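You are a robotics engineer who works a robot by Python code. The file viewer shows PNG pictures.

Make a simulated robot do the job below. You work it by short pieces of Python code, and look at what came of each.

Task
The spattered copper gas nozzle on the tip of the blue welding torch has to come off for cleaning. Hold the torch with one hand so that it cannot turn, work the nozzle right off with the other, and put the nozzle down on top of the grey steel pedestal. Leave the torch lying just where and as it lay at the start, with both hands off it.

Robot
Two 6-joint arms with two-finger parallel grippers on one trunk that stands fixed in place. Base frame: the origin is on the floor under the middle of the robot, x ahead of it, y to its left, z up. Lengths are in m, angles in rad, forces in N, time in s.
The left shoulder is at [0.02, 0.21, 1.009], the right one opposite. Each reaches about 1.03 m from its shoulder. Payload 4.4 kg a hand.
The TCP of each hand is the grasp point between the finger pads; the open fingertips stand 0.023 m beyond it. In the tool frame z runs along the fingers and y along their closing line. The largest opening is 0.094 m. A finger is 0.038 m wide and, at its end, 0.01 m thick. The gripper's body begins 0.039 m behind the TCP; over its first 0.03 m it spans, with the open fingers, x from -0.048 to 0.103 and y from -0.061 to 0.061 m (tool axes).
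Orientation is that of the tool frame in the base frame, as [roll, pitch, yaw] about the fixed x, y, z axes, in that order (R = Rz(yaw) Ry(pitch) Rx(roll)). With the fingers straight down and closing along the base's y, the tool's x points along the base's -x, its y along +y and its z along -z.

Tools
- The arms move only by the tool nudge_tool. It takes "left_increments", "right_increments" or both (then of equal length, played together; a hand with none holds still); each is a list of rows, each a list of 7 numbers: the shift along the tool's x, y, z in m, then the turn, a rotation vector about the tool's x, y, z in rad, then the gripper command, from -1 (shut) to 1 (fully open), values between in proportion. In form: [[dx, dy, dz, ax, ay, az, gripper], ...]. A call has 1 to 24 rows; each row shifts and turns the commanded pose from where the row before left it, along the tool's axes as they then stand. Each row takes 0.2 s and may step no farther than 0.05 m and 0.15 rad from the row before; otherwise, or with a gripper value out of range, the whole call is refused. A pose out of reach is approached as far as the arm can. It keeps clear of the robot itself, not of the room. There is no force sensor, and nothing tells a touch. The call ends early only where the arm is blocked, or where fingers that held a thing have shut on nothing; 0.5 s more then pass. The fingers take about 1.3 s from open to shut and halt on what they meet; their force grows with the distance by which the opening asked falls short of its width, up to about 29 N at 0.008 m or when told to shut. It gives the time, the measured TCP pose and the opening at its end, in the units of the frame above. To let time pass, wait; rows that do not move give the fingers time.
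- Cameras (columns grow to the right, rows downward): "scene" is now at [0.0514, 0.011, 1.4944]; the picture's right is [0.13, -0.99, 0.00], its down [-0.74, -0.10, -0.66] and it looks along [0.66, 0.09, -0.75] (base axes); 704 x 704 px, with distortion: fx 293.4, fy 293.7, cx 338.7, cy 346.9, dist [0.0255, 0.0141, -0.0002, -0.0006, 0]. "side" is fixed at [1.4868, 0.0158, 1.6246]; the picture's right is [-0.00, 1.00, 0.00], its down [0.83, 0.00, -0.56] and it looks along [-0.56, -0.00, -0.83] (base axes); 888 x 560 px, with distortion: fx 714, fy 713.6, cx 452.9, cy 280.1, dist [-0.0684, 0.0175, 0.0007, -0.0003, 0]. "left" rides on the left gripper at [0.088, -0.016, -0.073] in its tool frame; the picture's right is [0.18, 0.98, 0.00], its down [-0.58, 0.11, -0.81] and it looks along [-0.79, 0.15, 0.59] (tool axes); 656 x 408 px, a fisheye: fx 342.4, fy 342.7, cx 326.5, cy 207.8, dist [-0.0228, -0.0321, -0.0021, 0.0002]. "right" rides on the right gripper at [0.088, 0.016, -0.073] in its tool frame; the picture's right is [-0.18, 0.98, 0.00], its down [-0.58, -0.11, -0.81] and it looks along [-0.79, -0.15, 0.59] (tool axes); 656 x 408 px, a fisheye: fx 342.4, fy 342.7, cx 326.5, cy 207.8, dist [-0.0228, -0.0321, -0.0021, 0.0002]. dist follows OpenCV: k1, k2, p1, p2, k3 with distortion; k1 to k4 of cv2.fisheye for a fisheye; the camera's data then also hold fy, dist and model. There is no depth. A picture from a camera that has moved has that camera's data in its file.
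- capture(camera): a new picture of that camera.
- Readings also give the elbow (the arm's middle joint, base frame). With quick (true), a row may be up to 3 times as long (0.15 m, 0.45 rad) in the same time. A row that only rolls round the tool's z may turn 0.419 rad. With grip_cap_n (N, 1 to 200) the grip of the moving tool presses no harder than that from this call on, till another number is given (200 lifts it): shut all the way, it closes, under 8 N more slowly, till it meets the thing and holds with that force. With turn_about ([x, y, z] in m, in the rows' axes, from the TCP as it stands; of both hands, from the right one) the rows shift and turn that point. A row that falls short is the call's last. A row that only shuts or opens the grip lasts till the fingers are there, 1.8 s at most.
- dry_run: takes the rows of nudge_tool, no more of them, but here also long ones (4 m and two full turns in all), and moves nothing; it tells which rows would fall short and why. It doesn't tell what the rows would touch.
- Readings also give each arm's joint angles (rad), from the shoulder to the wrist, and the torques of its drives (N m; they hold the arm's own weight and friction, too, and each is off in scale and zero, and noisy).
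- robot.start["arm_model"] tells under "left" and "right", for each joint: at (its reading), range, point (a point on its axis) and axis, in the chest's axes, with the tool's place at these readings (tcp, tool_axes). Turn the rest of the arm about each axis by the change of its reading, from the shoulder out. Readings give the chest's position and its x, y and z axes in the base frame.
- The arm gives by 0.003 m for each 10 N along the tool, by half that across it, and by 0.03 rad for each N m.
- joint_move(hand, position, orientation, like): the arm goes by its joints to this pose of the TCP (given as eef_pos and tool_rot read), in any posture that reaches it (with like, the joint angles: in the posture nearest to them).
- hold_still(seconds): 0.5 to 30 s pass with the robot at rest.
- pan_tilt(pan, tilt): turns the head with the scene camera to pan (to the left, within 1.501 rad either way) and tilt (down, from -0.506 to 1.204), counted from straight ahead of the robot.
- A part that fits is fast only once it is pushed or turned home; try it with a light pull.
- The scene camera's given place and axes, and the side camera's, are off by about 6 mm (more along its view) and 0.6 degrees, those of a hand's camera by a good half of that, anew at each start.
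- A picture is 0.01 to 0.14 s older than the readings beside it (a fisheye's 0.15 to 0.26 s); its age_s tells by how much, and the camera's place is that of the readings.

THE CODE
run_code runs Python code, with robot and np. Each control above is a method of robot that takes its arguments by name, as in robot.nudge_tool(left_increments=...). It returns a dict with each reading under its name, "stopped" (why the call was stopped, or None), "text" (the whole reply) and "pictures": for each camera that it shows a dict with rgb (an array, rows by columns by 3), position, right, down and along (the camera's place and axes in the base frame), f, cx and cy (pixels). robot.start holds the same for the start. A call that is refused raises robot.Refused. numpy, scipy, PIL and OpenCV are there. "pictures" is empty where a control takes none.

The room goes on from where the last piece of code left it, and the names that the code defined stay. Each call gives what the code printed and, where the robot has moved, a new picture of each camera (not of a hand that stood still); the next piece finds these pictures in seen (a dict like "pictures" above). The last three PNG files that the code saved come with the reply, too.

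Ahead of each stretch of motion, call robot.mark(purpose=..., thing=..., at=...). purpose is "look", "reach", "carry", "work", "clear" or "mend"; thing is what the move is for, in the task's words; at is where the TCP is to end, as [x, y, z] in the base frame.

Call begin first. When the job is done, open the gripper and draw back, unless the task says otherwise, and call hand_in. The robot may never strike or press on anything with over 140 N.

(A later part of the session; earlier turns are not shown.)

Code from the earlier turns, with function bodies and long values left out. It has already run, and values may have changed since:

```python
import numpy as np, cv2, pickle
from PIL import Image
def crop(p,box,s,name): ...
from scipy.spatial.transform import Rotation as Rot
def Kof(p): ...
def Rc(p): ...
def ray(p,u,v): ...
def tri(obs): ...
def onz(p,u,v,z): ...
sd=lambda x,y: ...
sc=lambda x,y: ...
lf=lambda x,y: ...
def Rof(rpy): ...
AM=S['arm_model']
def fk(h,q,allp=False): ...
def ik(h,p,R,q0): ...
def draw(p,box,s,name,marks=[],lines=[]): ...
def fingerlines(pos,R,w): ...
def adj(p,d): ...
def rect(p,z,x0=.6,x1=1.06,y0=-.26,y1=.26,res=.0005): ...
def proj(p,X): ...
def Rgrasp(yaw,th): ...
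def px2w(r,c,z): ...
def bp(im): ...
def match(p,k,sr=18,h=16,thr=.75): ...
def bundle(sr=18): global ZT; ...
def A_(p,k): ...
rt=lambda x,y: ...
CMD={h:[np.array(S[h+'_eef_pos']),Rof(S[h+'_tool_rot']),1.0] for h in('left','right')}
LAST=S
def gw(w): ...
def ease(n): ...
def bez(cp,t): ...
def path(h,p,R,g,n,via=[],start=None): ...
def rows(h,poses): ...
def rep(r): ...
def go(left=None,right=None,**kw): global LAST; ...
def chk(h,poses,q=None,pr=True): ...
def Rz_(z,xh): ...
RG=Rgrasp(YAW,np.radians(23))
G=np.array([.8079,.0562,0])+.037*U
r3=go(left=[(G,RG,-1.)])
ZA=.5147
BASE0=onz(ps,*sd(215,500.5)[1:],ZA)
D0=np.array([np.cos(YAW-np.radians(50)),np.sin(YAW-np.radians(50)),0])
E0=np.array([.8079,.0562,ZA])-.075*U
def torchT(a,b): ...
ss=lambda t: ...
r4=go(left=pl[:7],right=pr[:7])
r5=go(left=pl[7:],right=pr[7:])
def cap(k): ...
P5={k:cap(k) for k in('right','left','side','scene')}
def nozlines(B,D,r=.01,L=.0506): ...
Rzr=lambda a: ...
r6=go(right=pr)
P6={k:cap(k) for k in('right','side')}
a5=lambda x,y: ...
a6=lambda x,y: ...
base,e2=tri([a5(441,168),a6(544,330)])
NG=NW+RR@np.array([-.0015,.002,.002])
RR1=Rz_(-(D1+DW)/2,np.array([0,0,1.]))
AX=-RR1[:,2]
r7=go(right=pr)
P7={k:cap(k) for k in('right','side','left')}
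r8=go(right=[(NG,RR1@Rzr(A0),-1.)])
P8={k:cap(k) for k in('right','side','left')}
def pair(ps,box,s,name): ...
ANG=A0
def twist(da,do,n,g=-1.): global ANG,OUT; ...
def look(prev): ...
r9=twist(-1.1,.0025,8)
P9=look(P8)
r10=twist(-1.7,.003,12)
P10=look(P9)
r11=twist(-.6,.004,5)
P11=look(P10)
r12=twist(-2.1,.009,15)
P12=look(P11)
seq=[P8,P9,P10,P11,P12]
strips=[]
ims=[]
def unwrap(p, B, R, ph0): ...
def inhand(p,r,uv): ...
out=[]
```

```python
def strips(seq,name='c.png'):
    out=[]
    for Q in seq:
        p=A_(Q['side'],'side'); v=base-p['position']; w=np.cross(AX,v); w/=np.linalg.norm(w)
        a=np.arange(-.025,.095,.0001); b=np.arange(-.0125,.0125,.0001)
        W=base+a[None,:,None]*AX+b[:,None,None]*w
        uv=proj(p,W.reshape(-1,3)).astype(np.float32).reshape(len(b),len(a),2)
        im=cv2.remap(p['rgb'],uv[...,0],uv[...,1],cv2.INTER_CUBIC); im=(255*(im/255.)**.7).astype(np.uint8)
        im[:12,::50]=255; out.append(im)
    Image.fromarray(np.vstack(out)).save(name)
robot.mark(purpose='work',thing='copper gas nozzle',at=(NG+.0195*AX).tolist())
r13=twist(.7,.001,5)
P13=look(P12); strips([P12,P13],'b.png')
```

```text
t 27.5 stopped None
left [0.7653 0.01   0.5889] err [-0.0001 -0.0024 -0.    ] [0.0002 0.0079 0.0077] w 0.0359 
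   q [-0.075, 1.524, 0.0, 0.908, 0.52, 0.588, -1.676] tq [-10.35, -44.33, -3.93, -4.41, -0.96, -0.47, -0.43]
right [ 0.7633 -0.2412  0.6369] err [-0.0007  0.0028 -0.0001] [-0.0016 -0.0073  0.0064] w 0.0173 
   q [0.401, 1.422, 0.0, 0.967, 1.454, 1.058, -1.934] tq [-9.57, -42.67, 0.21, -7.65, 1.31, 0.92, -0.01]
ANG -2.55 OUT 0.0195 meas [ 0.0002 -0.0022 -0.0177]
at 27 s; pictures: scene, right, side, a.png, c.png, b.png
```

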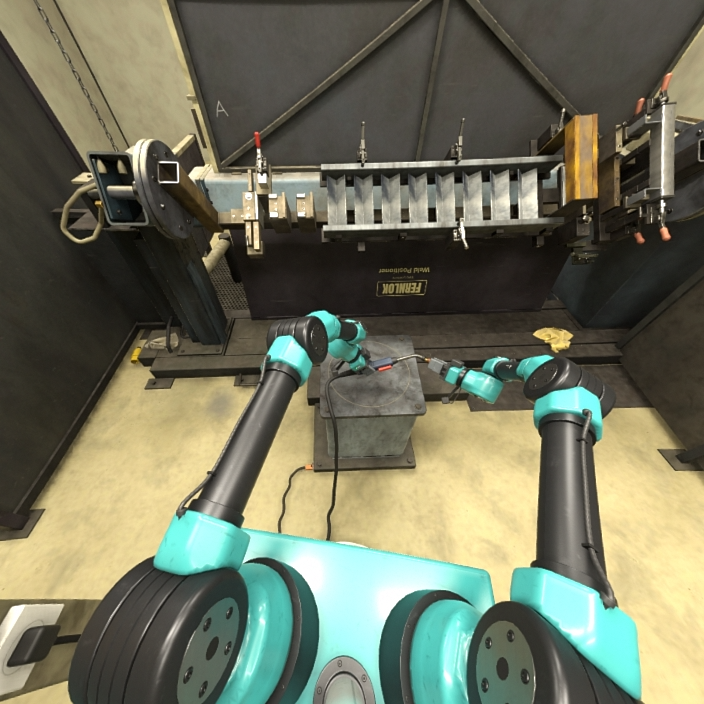

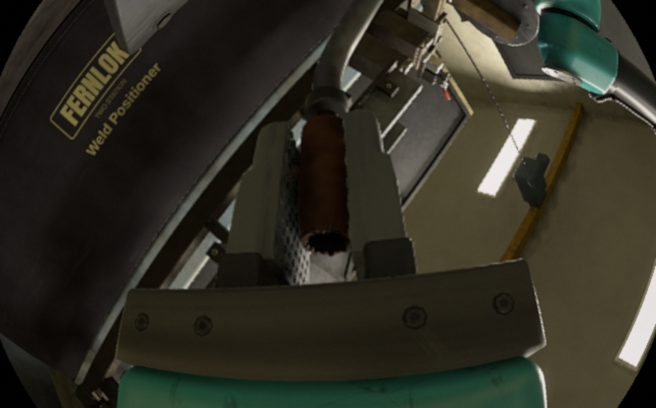

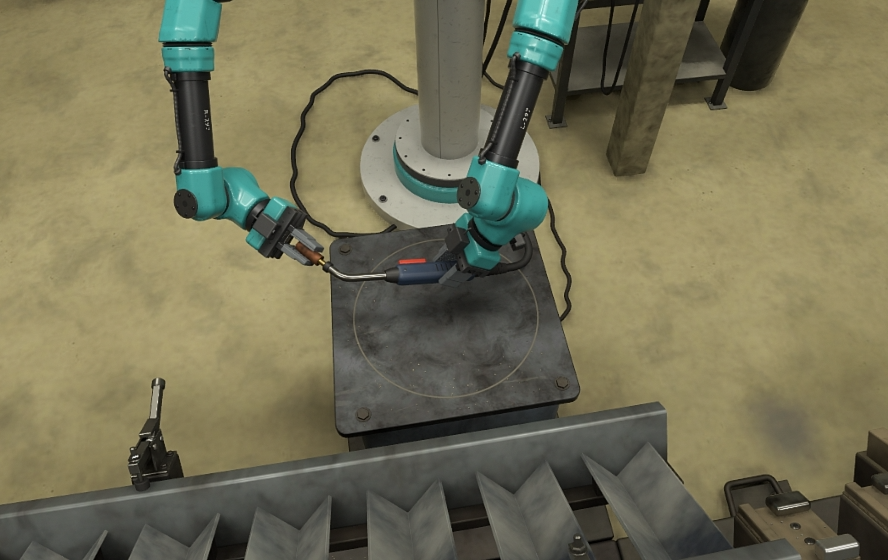

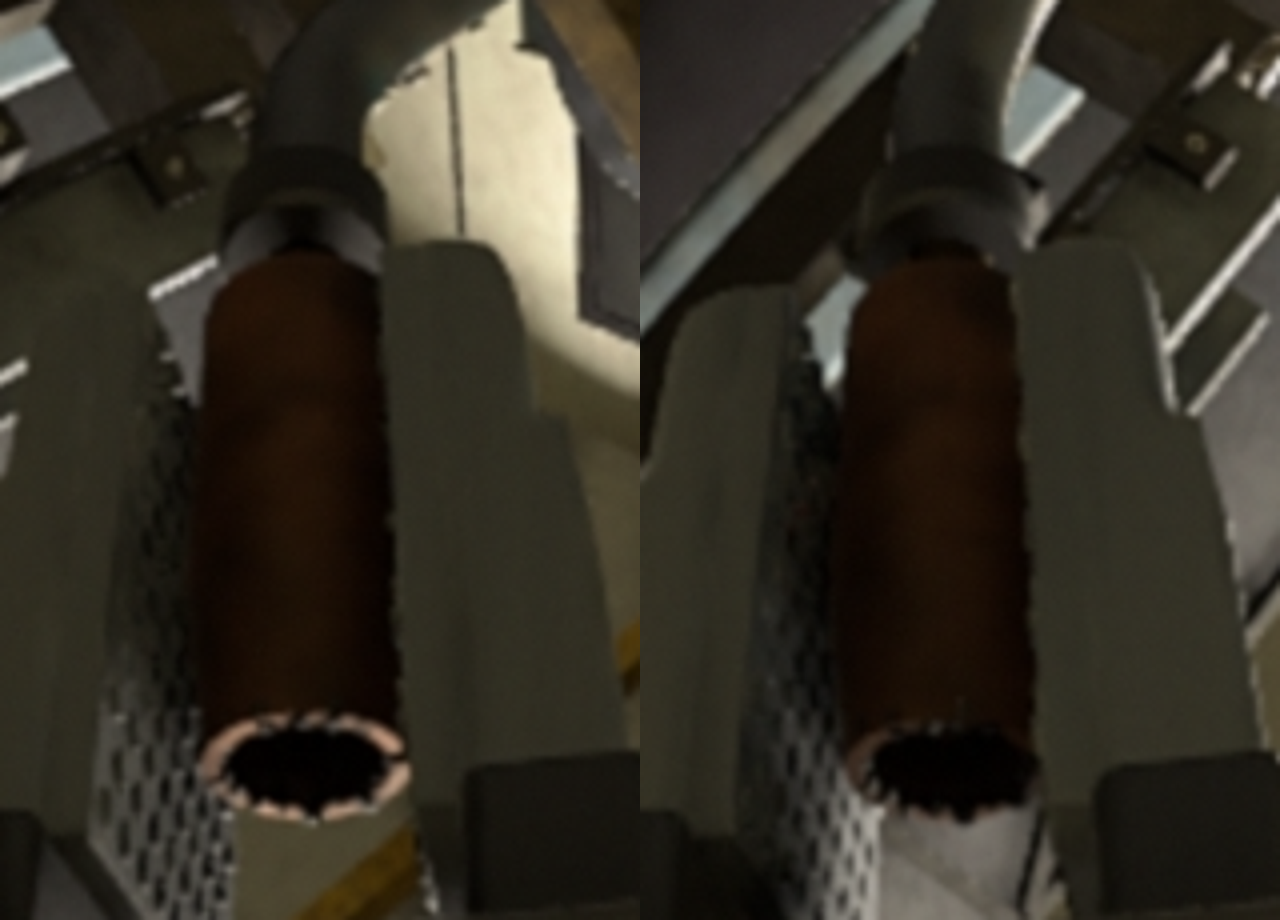

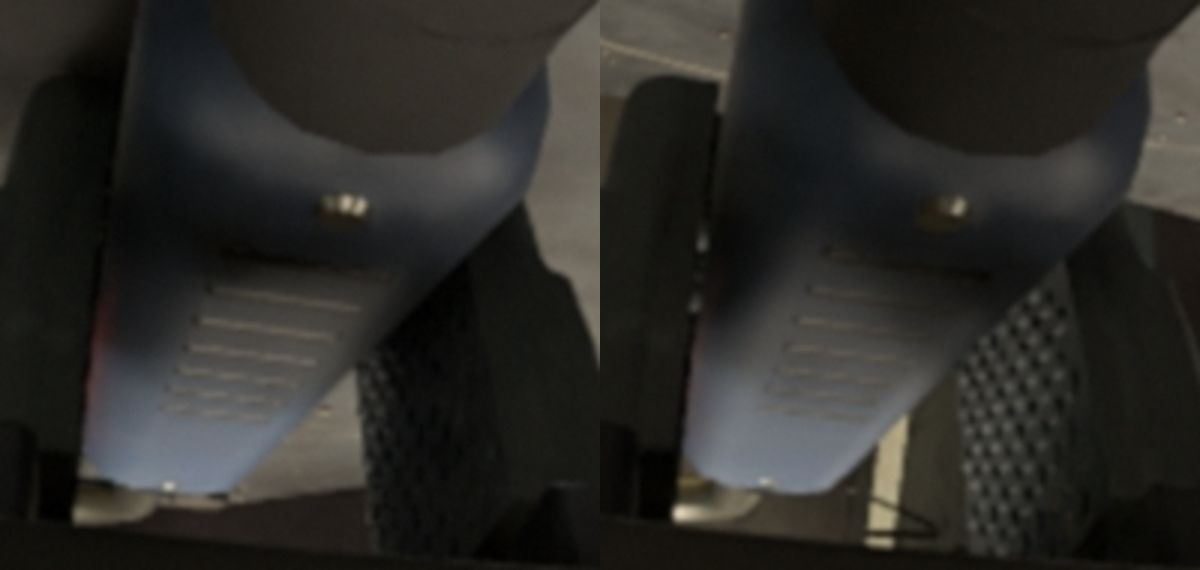

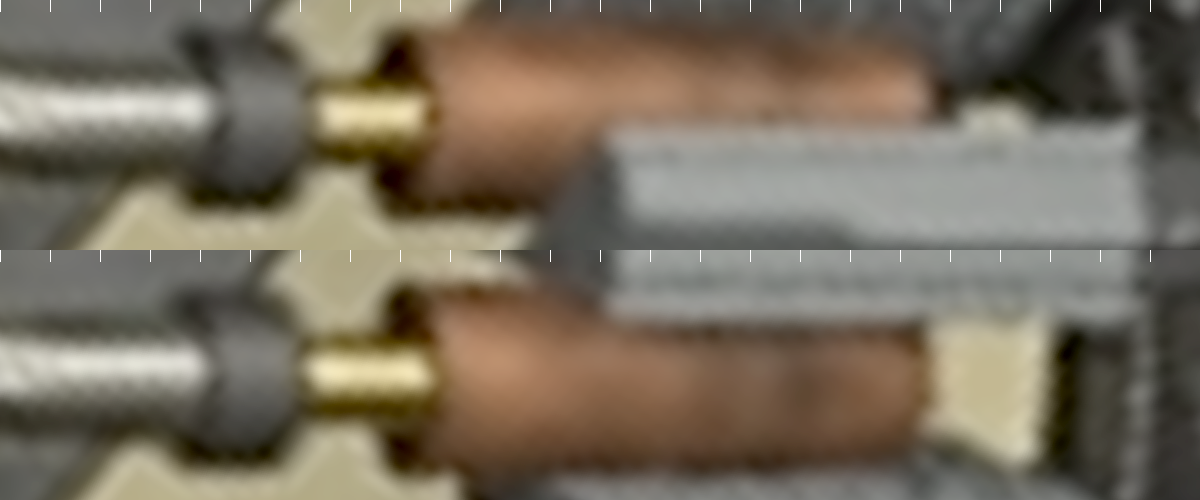

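```python
robot.mark(purpose='work',thing='copper gas nozzle',at=(NG+.025*AX).tolist())
r14=twist(2.2,.0055,15)
P14=look(P13); strips([P7,P13,P14],'b.png')
```

```text
t 30.9 stopped None
left [0.7644 0.0111 0.5881] err [-0.001  -0.0013 -0.0008] [0.0084 0.0044 0.0111] w 0.0359 
   q [-0.077, 1.522, 0.0, 0.913, 0.51, 0.581, -1.669] tq [-13.53, -44.94, -3.65, -6.12, -0.47, 0.0, -0.4]
right [ 0.7605 -0.247   0.6383] err [-0.0003  0.0014  0.0004] [ 0.0021 -0.0023  0.0019] w 0.0173 
   q [0.408, 1.414, 0.0, 0.981, 1.454, 1.061, 0.267] tq [-10.65, -39.88, 0.78, -5.57, 1.21, 0.83, -0.18]
ANG -0.34999999999999964 OUT 0.025 meas [ 0.0005 -0.0011 -0.0242]
at 31 s; pictures: scene, right, side, a.png, c.png, b.png
```

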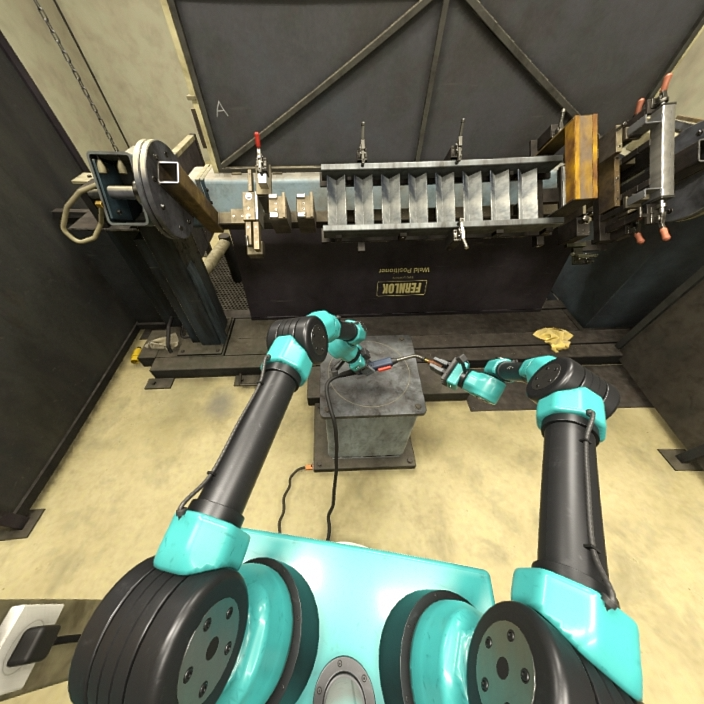

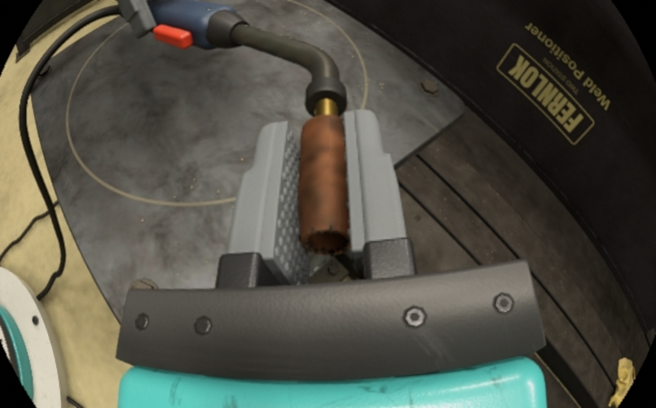

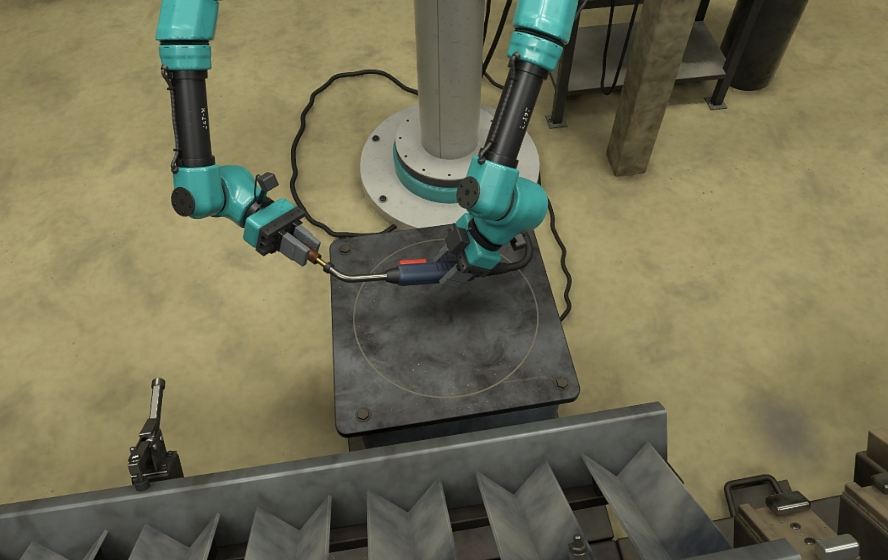

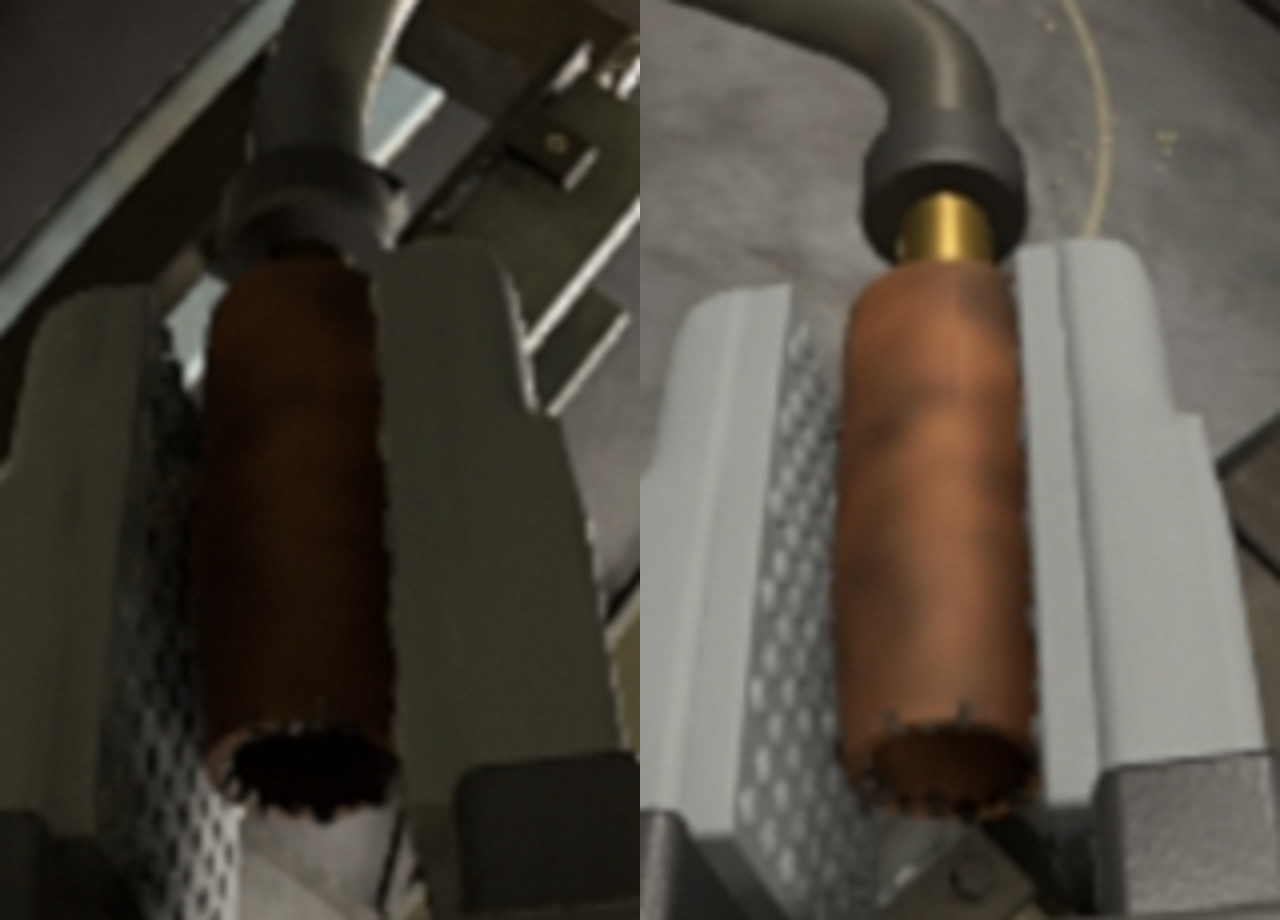

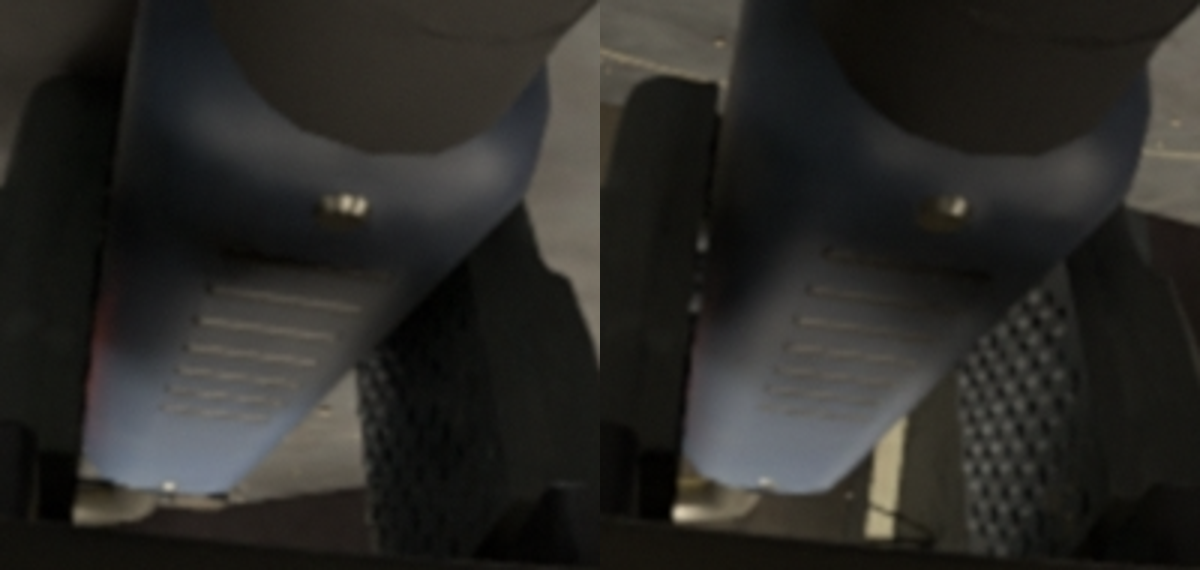

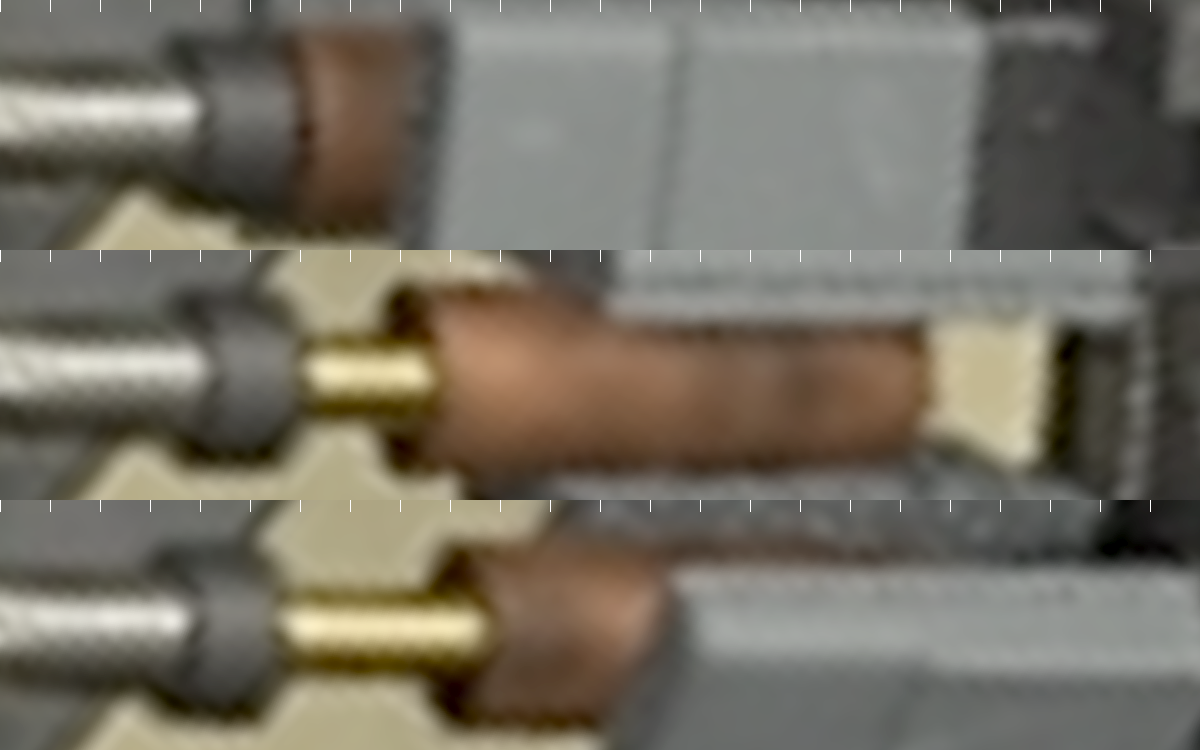

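```python
robot.mark(purpose='work',thing='copper gas nozzle',at=(NG+.032*AX).tolist())
r15=twist(1.6,.007,11)
P15=look(P14); strips([P7,P14,P15],'b.png')
```

```text
t 33.5 stopped None
left [0.7648 0.0113 0.5886] err [-0.0006 -0.0011 -0.0003] [-0.0011  0.0051  0.0096] w 0.0359 
   q [-0.073, 1.522, 0.0, 0.911, 0.524, 0.585, -1.681] tq [-13.82, -42.59, -3.37, -5.2, -0.3, -0.02, -0.35]
right [ 0.757  -0.2529  0.6383] err [ 0.0002  0.001  -0.0008] [-0.0009 -0.0016  0.0021] w 0.0173 
   q [0.417, 1.407, 0.0, 0.991, 1.447, 1.063, 1.862] tq [-11.54, -42.29, 0.4, -5.81, 0.93, 1.19, -0.18]
ANG 1.2500000000000004 OUT 0.032 meas [-0.0006 -0.0004 -0.0309]
at 33 s; pictures: scene, right, side, a.png, c.png, b.png
```

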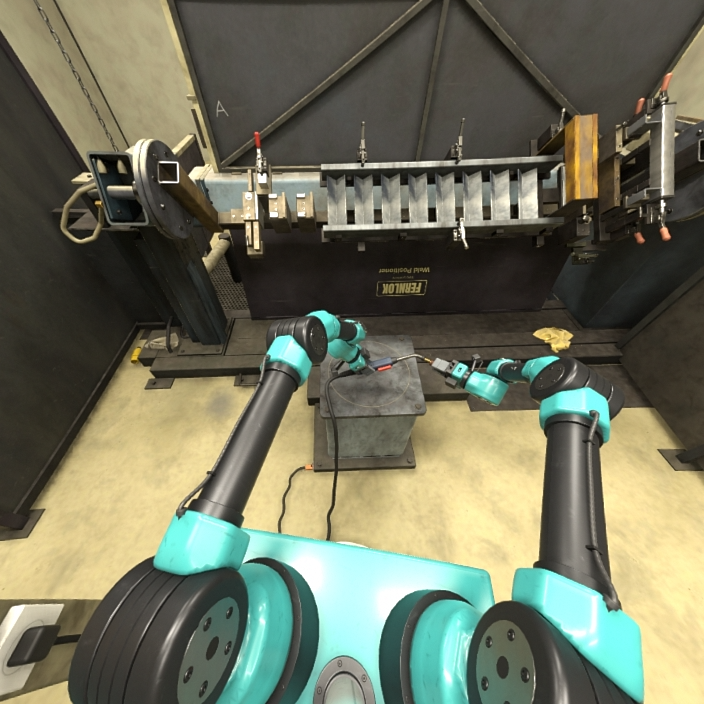

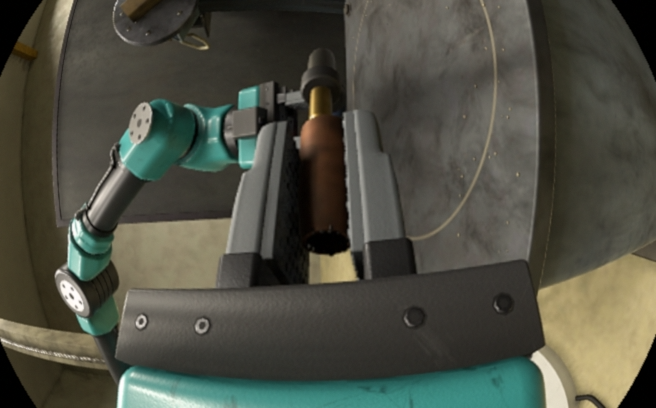

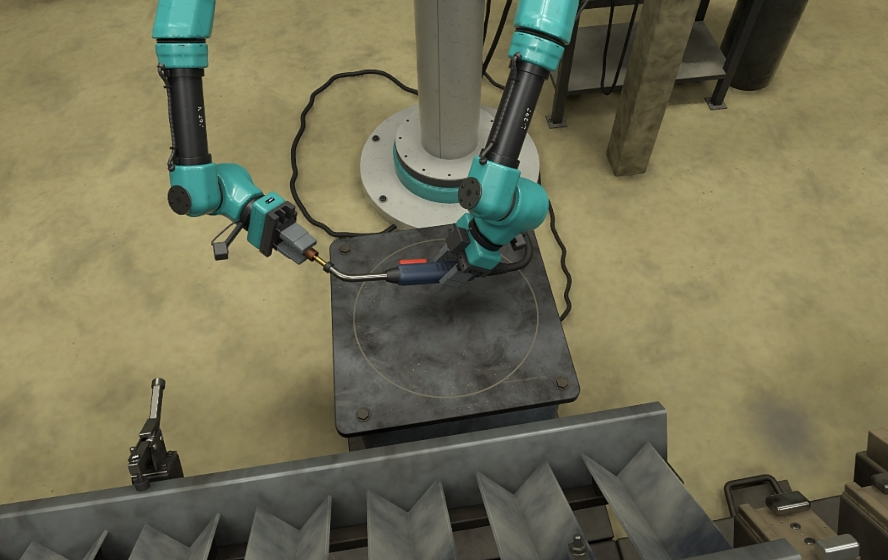

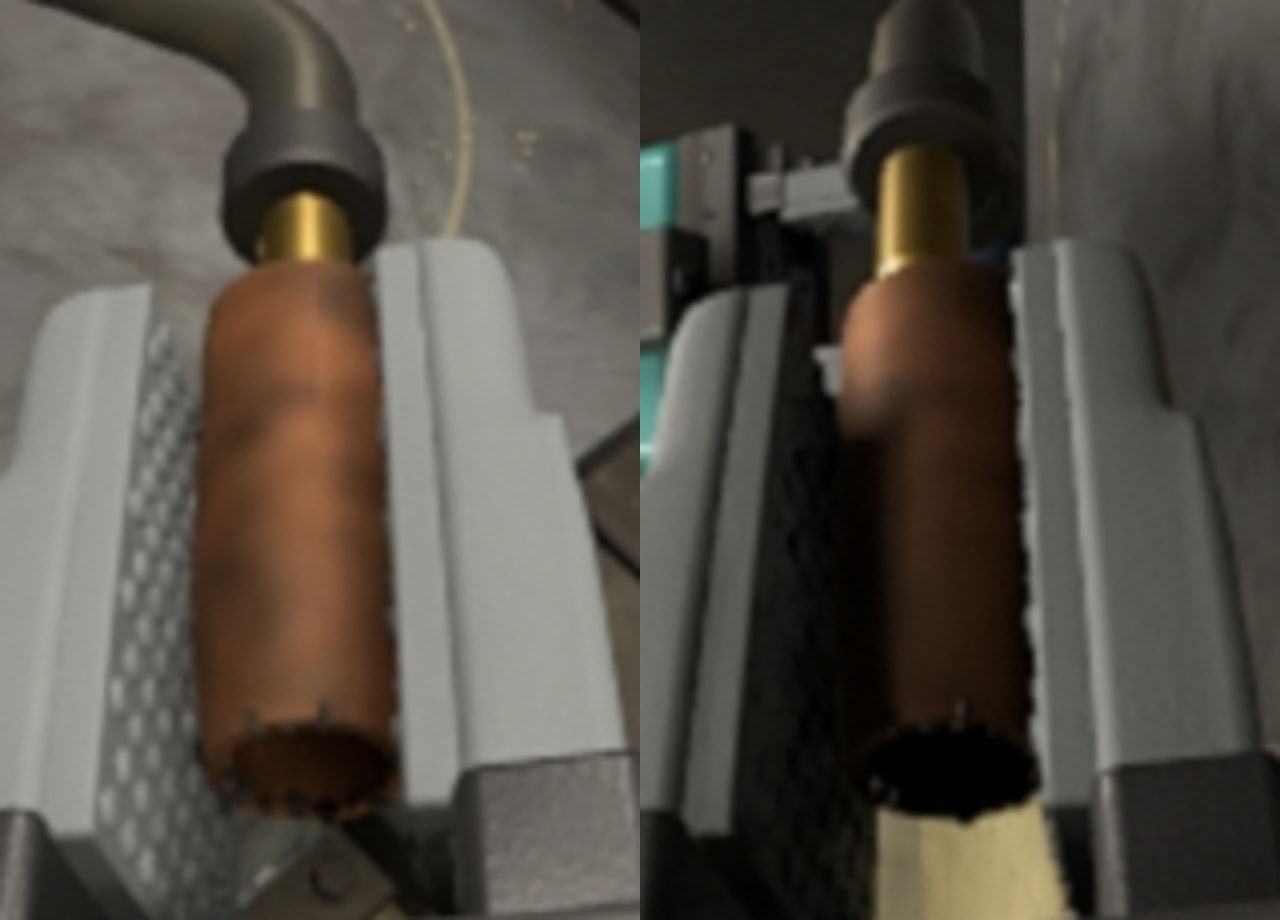

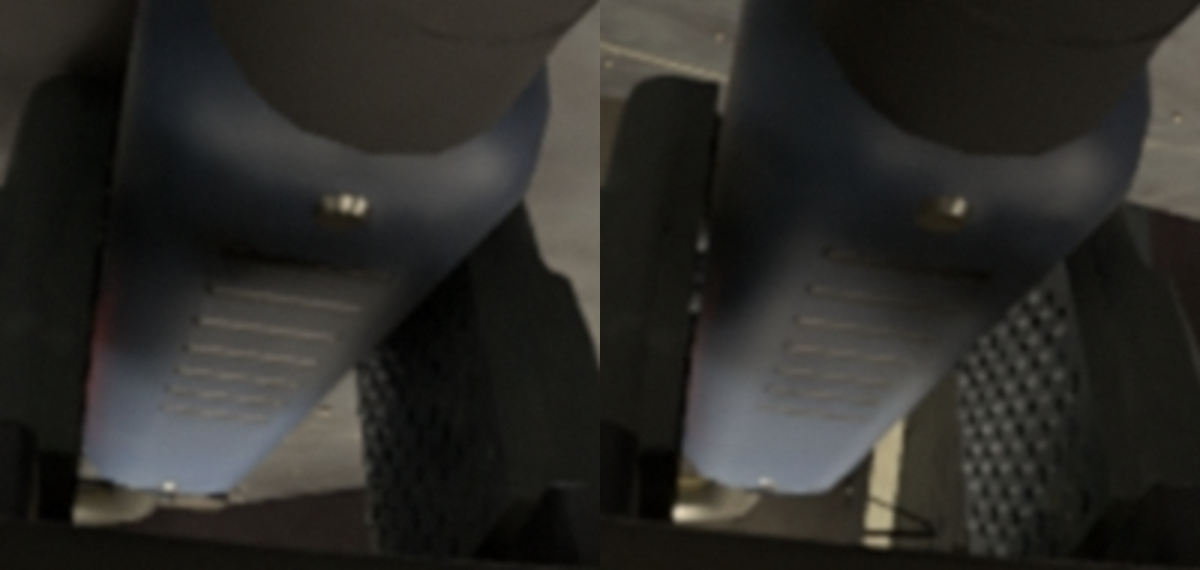

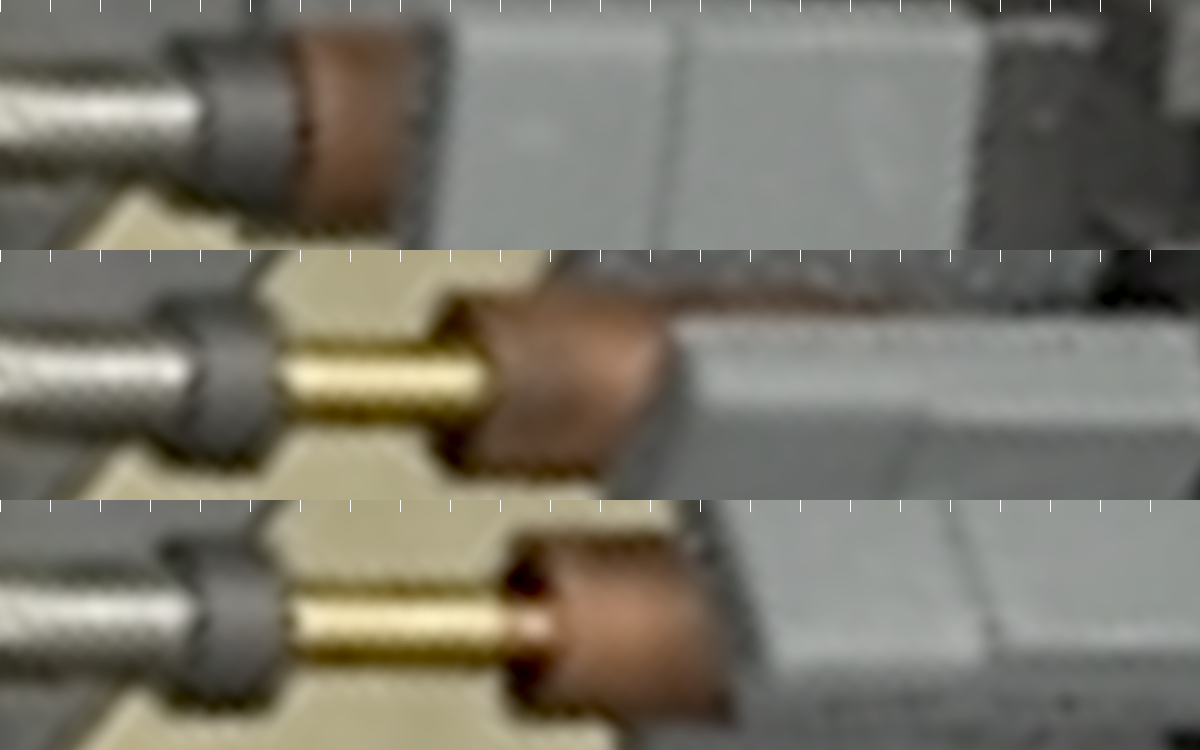

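```python
OUT=.078
robot.mark(purpose='work',thing='copper gas nozzle',at=(NG+OUT*AX).tolist())
r16=go(right=path('right',NG+OUT*AX+.0007*RR1[:,0],RR1@Rzr(ANG),-1.,7))
P16=look(P15)
R16=Rof(r16['right_tool_rot']); t16=np.array(r16['right_eef_pos'])
draw(A_(P16['side'],'side'),(250,200,360,290),9,'b.png',lines=nozlines(t16+.037*R16[:,2],-R16[:,2]))
draw(A_(P16['right'],'right'),(250,30,410,280),4,'a.png',lines=nozlines(t16+.037*R16[:,2],-R16[:,2]))
```

```text
t 35.4 stopped None
left [0.7646 0.0113 0.5885] err [-0.0008 -0.0011 -0.0004] [-0.0011  0.0051  0.0096] w 0.0359 
   q [-0.073, 1.522, 0.0, 0.911, 0.524, 0.585, -1.681] tq [-15.1, -43.18, -3.5, -3.97, -0.58, -0.12, -0.37]
right [ 0.7291 -0.2889  0.6468] err [-0.001   0.0016 -0.0006] [-0.0025 -0.0042  0.0011] w 0.0173 
   q [0.471, 1.351, 0.0, 1.075, 1.424, 1.096, 1.822] tq [-10.28, -42.13, 0.21, -4.51, 0.97, 1.11, -0.11]
at 35 s; pictures: scene, right, side, c.png, b.png, a.png
```

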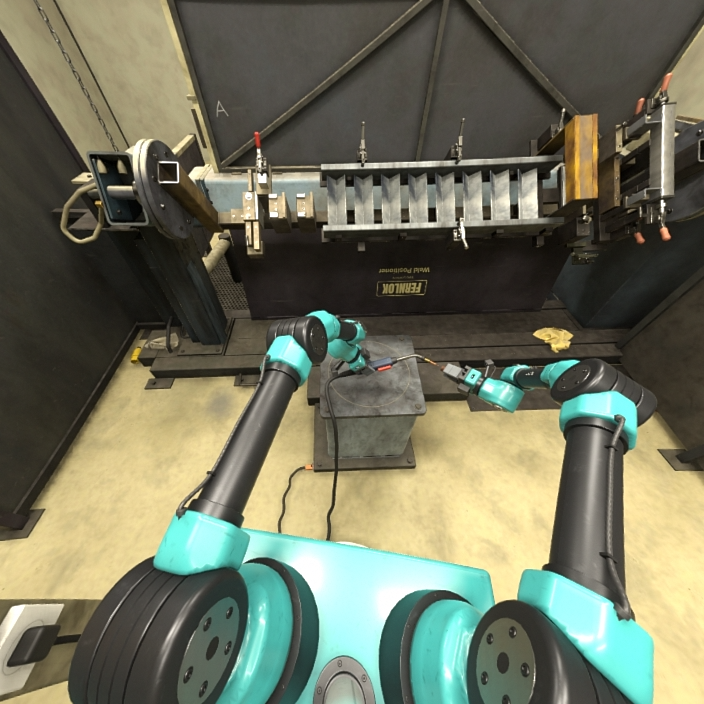

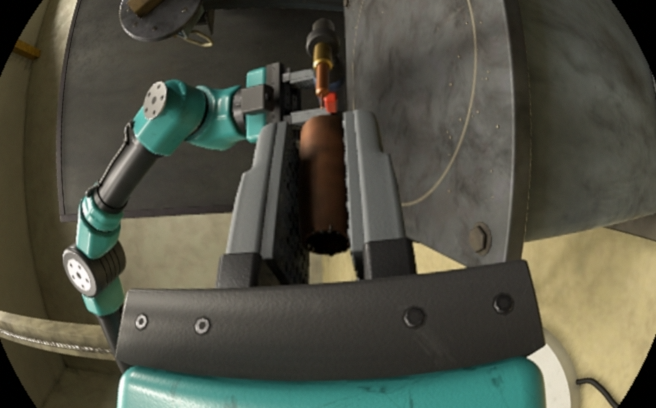

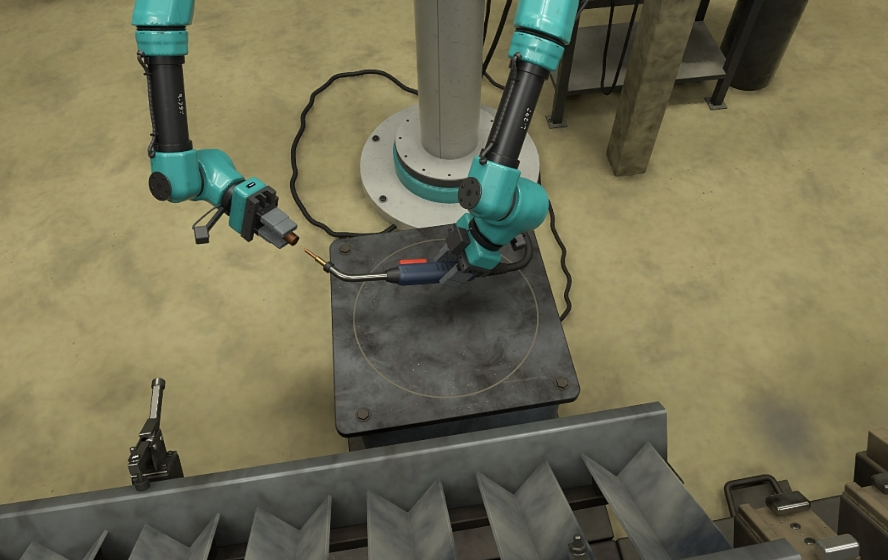

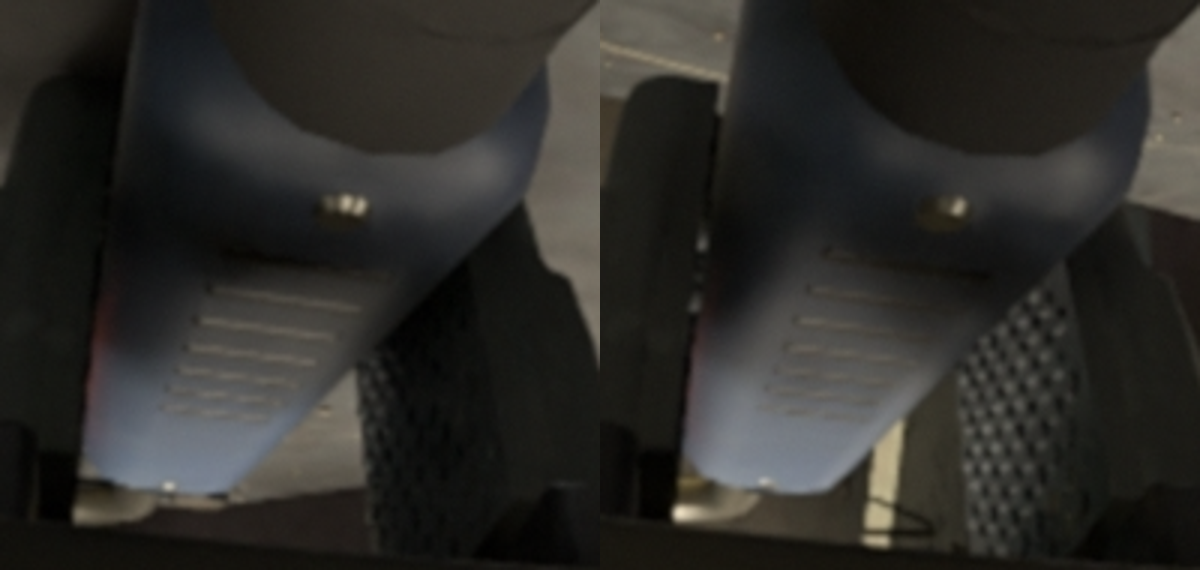

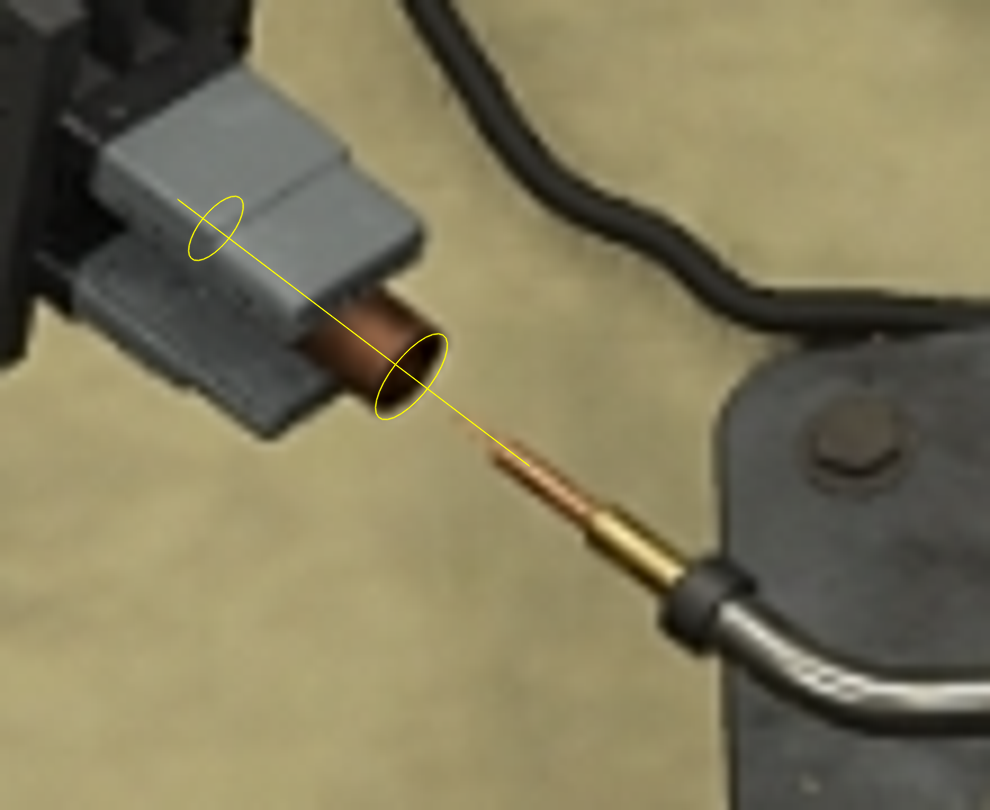

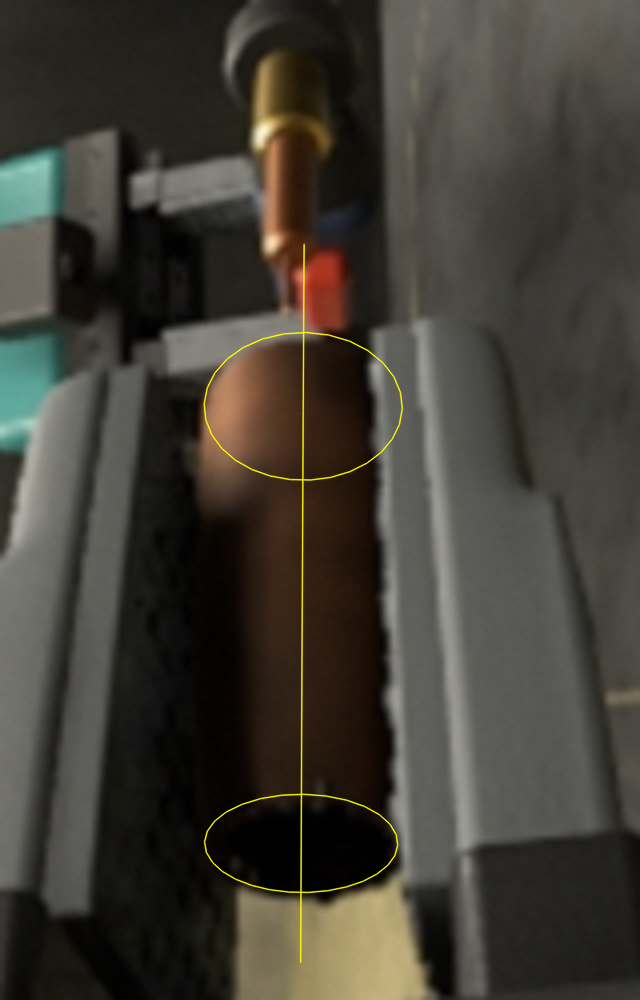

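```python
def skel(h,q):
    p,R,pts=fk(h,q,True); m=AM[h]
    # forearm axis
    q2=np.array(q,float); q2[4]+=np.pi; w2=fk(h,q2,True)[2][5]; fe=(pts[5]+w2)/2
    return {'fore':np.linspace(pts[4]+(pts[4]-fe)*.5,fe,30),'wrist':np.linspace(fe,pts[5],8),'hand':np.linspace(pts[5],p,12),'cam':(p+R@[.09,0,-.07])[None]}
def mind(a,b):
    return min((round(float(np.linalg.norm(a[i][:,None]-b[j][None],axis=2).min()),3),i,j) for i in a for j in b)
Rnow=CMD['right'][1]; sw=np.cross(Rnow[:,2],[0,0,-1.]); sw=sw/np.linalg.norm(sw)*np.arccos(-Rnow[2,2])
Rmin=Rot.from_rotvec(sw).as_matrix()@Rnow; print('x axis after least turn',Rmin[:,0])
for xy in[(.715,-.15),(.70,-.15),(.73,-.15),(.70,-.13)]:
  for roll in(-.6,-1.2):
    RP=Rmin@Rzr(roll); PP=np.array([*xy,.536])
    pr=path('right',PP+[0,0,.02],RP,-1.,16,via=[PP+[0,0,.1]])
    q=chk('right',pr,pr=False)
    print(xy,roll,q.round(2),RP[:,0].round(2),mind(skel('left',r3['left_joint angles']),skel('right',q)),mind(skel('left',r4['left_joint angles']),skel('right',q)),mind(skel('left',LAST['left_joint angles']),skel('right',q)))
```

```text
x axis after least turn [ 0.9527 -0.3038 -0.    ]
(0.715, -0.15) -0.6 [ 0.02  1.47  0.    1.09 -0.31  0.66  3.  ] [ 0.96  0.29 -0.  ] (0.145, 'fore', 'fore') (0.164, 'fore', 'fore') (0.163, 'hand', 'cam')
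(0.715, -0.15) -1.2 [-0.02  1.43  0.    1.32 -0.75  0.53  2.94] [ 0.63  0.78 -0.  ] (0.126, 'fore', 'cam') (0.127, 'hand', 'cam') (0.099, 'hand', 'cam')
(0.7, -0.15) -0.6 [ 0.02  1.45  0.    1.17 -0.31  0.61  3.  ] [ 0.96  0.29 -0.  ] (0.153, 'fore', 'fore') (0.171, 'fore', 'fore') (0.16, 'hand', 'cam')
(0.7, -0.15) -1.2 [-0.01  1.4   0.    1.39 -0.8   0.49  3.  ] [ 0.63  0.78 -0.  ] (0.127, 'fore', 'cam') (0.132, 'hand', 'cam') (0.099, 'hand', 'cam')
(0.73, -0.15) -0.6 [ 0.01  1.51  0.    1.01 -0.32  0.71  3.  ] [ 0.96  0.29 -0.  ] (0.138, 'fore', 'fore') (0.158, 'fore', 'fore') (0.167, 'hand', 'cam')
(0.73, -0.15) -1.2 [-0.02  1.45  0.    1.23 -0.68  0.57  2.87] [ 0.63  0.78 -0.  ] (0.127, 'fore', 'cam') (0.123, 'hand', 'cam') (0.101, 'hand', 'cam')
(0.7, -0.13) -0.6 [-0.    1.46  0.    1.16 -0.29  0.61  3.  ] [ 0.96  0.29 -0.  ] (0.136, 'fore', 'fore') (0.154, 'fore', 'fore') (0.141, 'hand', 'cam')
(0.7, -0.13) -1.2 [-0.04  1.42  0.    1.37 -0.77  0.5   3.  ] [ 0.63  0.78 -0.  ] (0.114, 'fore', 'cam') (0.114, 'hand', 'cam') (0.081, 'hand', 'cam')
at 35 s; pictures: none, as the robot has not moved
```

```python
RP=Rmin@Rzr(-.85); PP=np.array([.705,-.15,.536]); n=16
pl=[];Ts=[]
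for i in range(1,n+1):
    Rw_,tw_=torchT(1-.82*ss((i-4)/12),1-ss(i/12)); pl.append((Rw_@G+tw_,Rw_@RG,-1.)); Ts.append((Rw_,tw_))
pr=path('right',PP+[0,0,.018],RP,-1.,n,via=[np.array([.69,-.29,.645]),PP+[0,0,.09]])
poly=np.array([E0,[.9111,-.0618,ZA],[.955,-.118,ZA],BASE0,BASE0+.058*D0]); poly=np.concatenate([np.linspace(a,b,15) for a,b in zip(poly,poly[1:])])
ql,qr=LAST['left_joint angles'],LAST['right_joint angles']
for a,b,(Rw_,tw_) in zip(pl,pr,Ts):
    ql,e1=ik('left',a[0],a[1],ql); qr,e2=ik('right',b[0],b[1],qr); sr_=skel('right',qr); sr_['noz']=(b[0]+.036*b[1][:,2])[None]
    print(b[0].round(3),qr.round(2),round(e1+e2,4),mind(skel('left',ql),sr_),mind({'t':poly@Rw_.T+tw_},sr_))
print(max(np.linalg.norm(r[3:6]) for r in rows('right',pr)))
print(robot.dry_run(left_increments=rows('left',pl),right_increments=rows('right',pr))['text'])
```

```text
[ 0.726 -0.29   0.647] [0.46 1.33 0.   1.09 1.38 1.06 1.83] 0.0 (0.279, 'hand', 'noz') (0.019, 't', 'noz')
[ 0.721 -0.288  0.646] [0.45 1.31 0.   1.11 1.32 1.02 1.83] 0.0 (0.278, 'hand', 'noz') (0.033, 't', 'noz')
[ 0.716 -0.283  0.645] [0.43 1.29 0.   1.14 1.26 0.96 1.83] 0.0 (0.275, 'hand', 'noz') (0.053, 't', 'noz')
[ 0.712 -0.275  0.644] [0.41 1.27 0.   1.17 1.19 0.89 1.84] 0.0 (0.272, 'hand', 'noz') (0.078, 't', 'noz')
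[ 0.708 -0.265  0.641] [0.37 1.26 0.   1.2  1.1  0.81 1.86] 0.0 (0.266, 'hand', 'noz') (0.105, 't', 'noz')
[ 0.705 -0.252  0.637] [0.33 1.25 0.   1.23 1.   0.73 1.9 ] 0.0 (0.26, 'hand', 'noz') (0.133, 't', 'noz')
[ 0.704 -0.236  0.633] [0.28 1.24 0.   1.25 0.89 0.64 1.97] 0.0 (0.253, 'hand', 'noz') (0.149, 't', 'cam')
[ 0.703 -0.22   0.627] [0.22 1.24 0.   1.28 0.74 0.56 2.08] 0.0 (0.246, 'hand', 'noz') (0.161, 't', 'cam')
[ 0.702 -0.204  0.62 ] [0.16 1.25 0.   1.3  0.56 0.49 2.22] 0.0 (0.239, 'hand', 'noz') (0.174, 't', 'cam')
[ 0.703 -0.189  0.611] [0.11 1.27 0.   1.32 0.34 0.43 2.41] 0.0 (0.233, 'hand', 'noz') (0.187, 't', 'cam')
[ 0.703 -0.175  0.602] [0.06 1.29 0.   1.35 0.09 0.39 2.63] 0.0 (0.214, 'fore', 'cam') (0.198, 't', 'cam')
[ 0.704 -0.165  0.592] [ 0.03  1.32  0.    1.38 -0.18  0.38  2.87] 0.0 (0.191, 'fore', 'cam') (0.202, 't', 'cam')
[ 0.704 -0.157  0.581] [ 0.01  1.34  0.    1.37 -0.36  0.41  3.  ] 0.0053 (0.175, 'fore', 'cam') (0.188, 't', 'cam')
[ 0.705 -0.153  0.571] [ 0.    1.38  0.    1.31 -0.41  0.48  3.  ] 0.0181 (0.165, 'fore', 'fore') (0.174, 't', 'cam')
[ 0.705 -0.151  0.562] [-0.    1.42  0.    1.26 -0.46  0.55  3.  ] 0.0275 (0.153, 'fore', 'fore') (0.162, 't', 'cam')
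[ 0.705 -0.15   0.554] [-0.01  1.45  0.    1.21 -0.5   0.6   3.  ] 0.034 (0.144, 'fore', 'fore') (0.151, 't', 'cam')
0.1247965879864109
right hand would fall short: row 14, 15, 16 (row 14: joint 6 at its end (1 is at the shoulder); short by 0.011 m and 0.105 rad; another posture of the arm reaches the last pose)
at 35 s; pictures: scene, side
```

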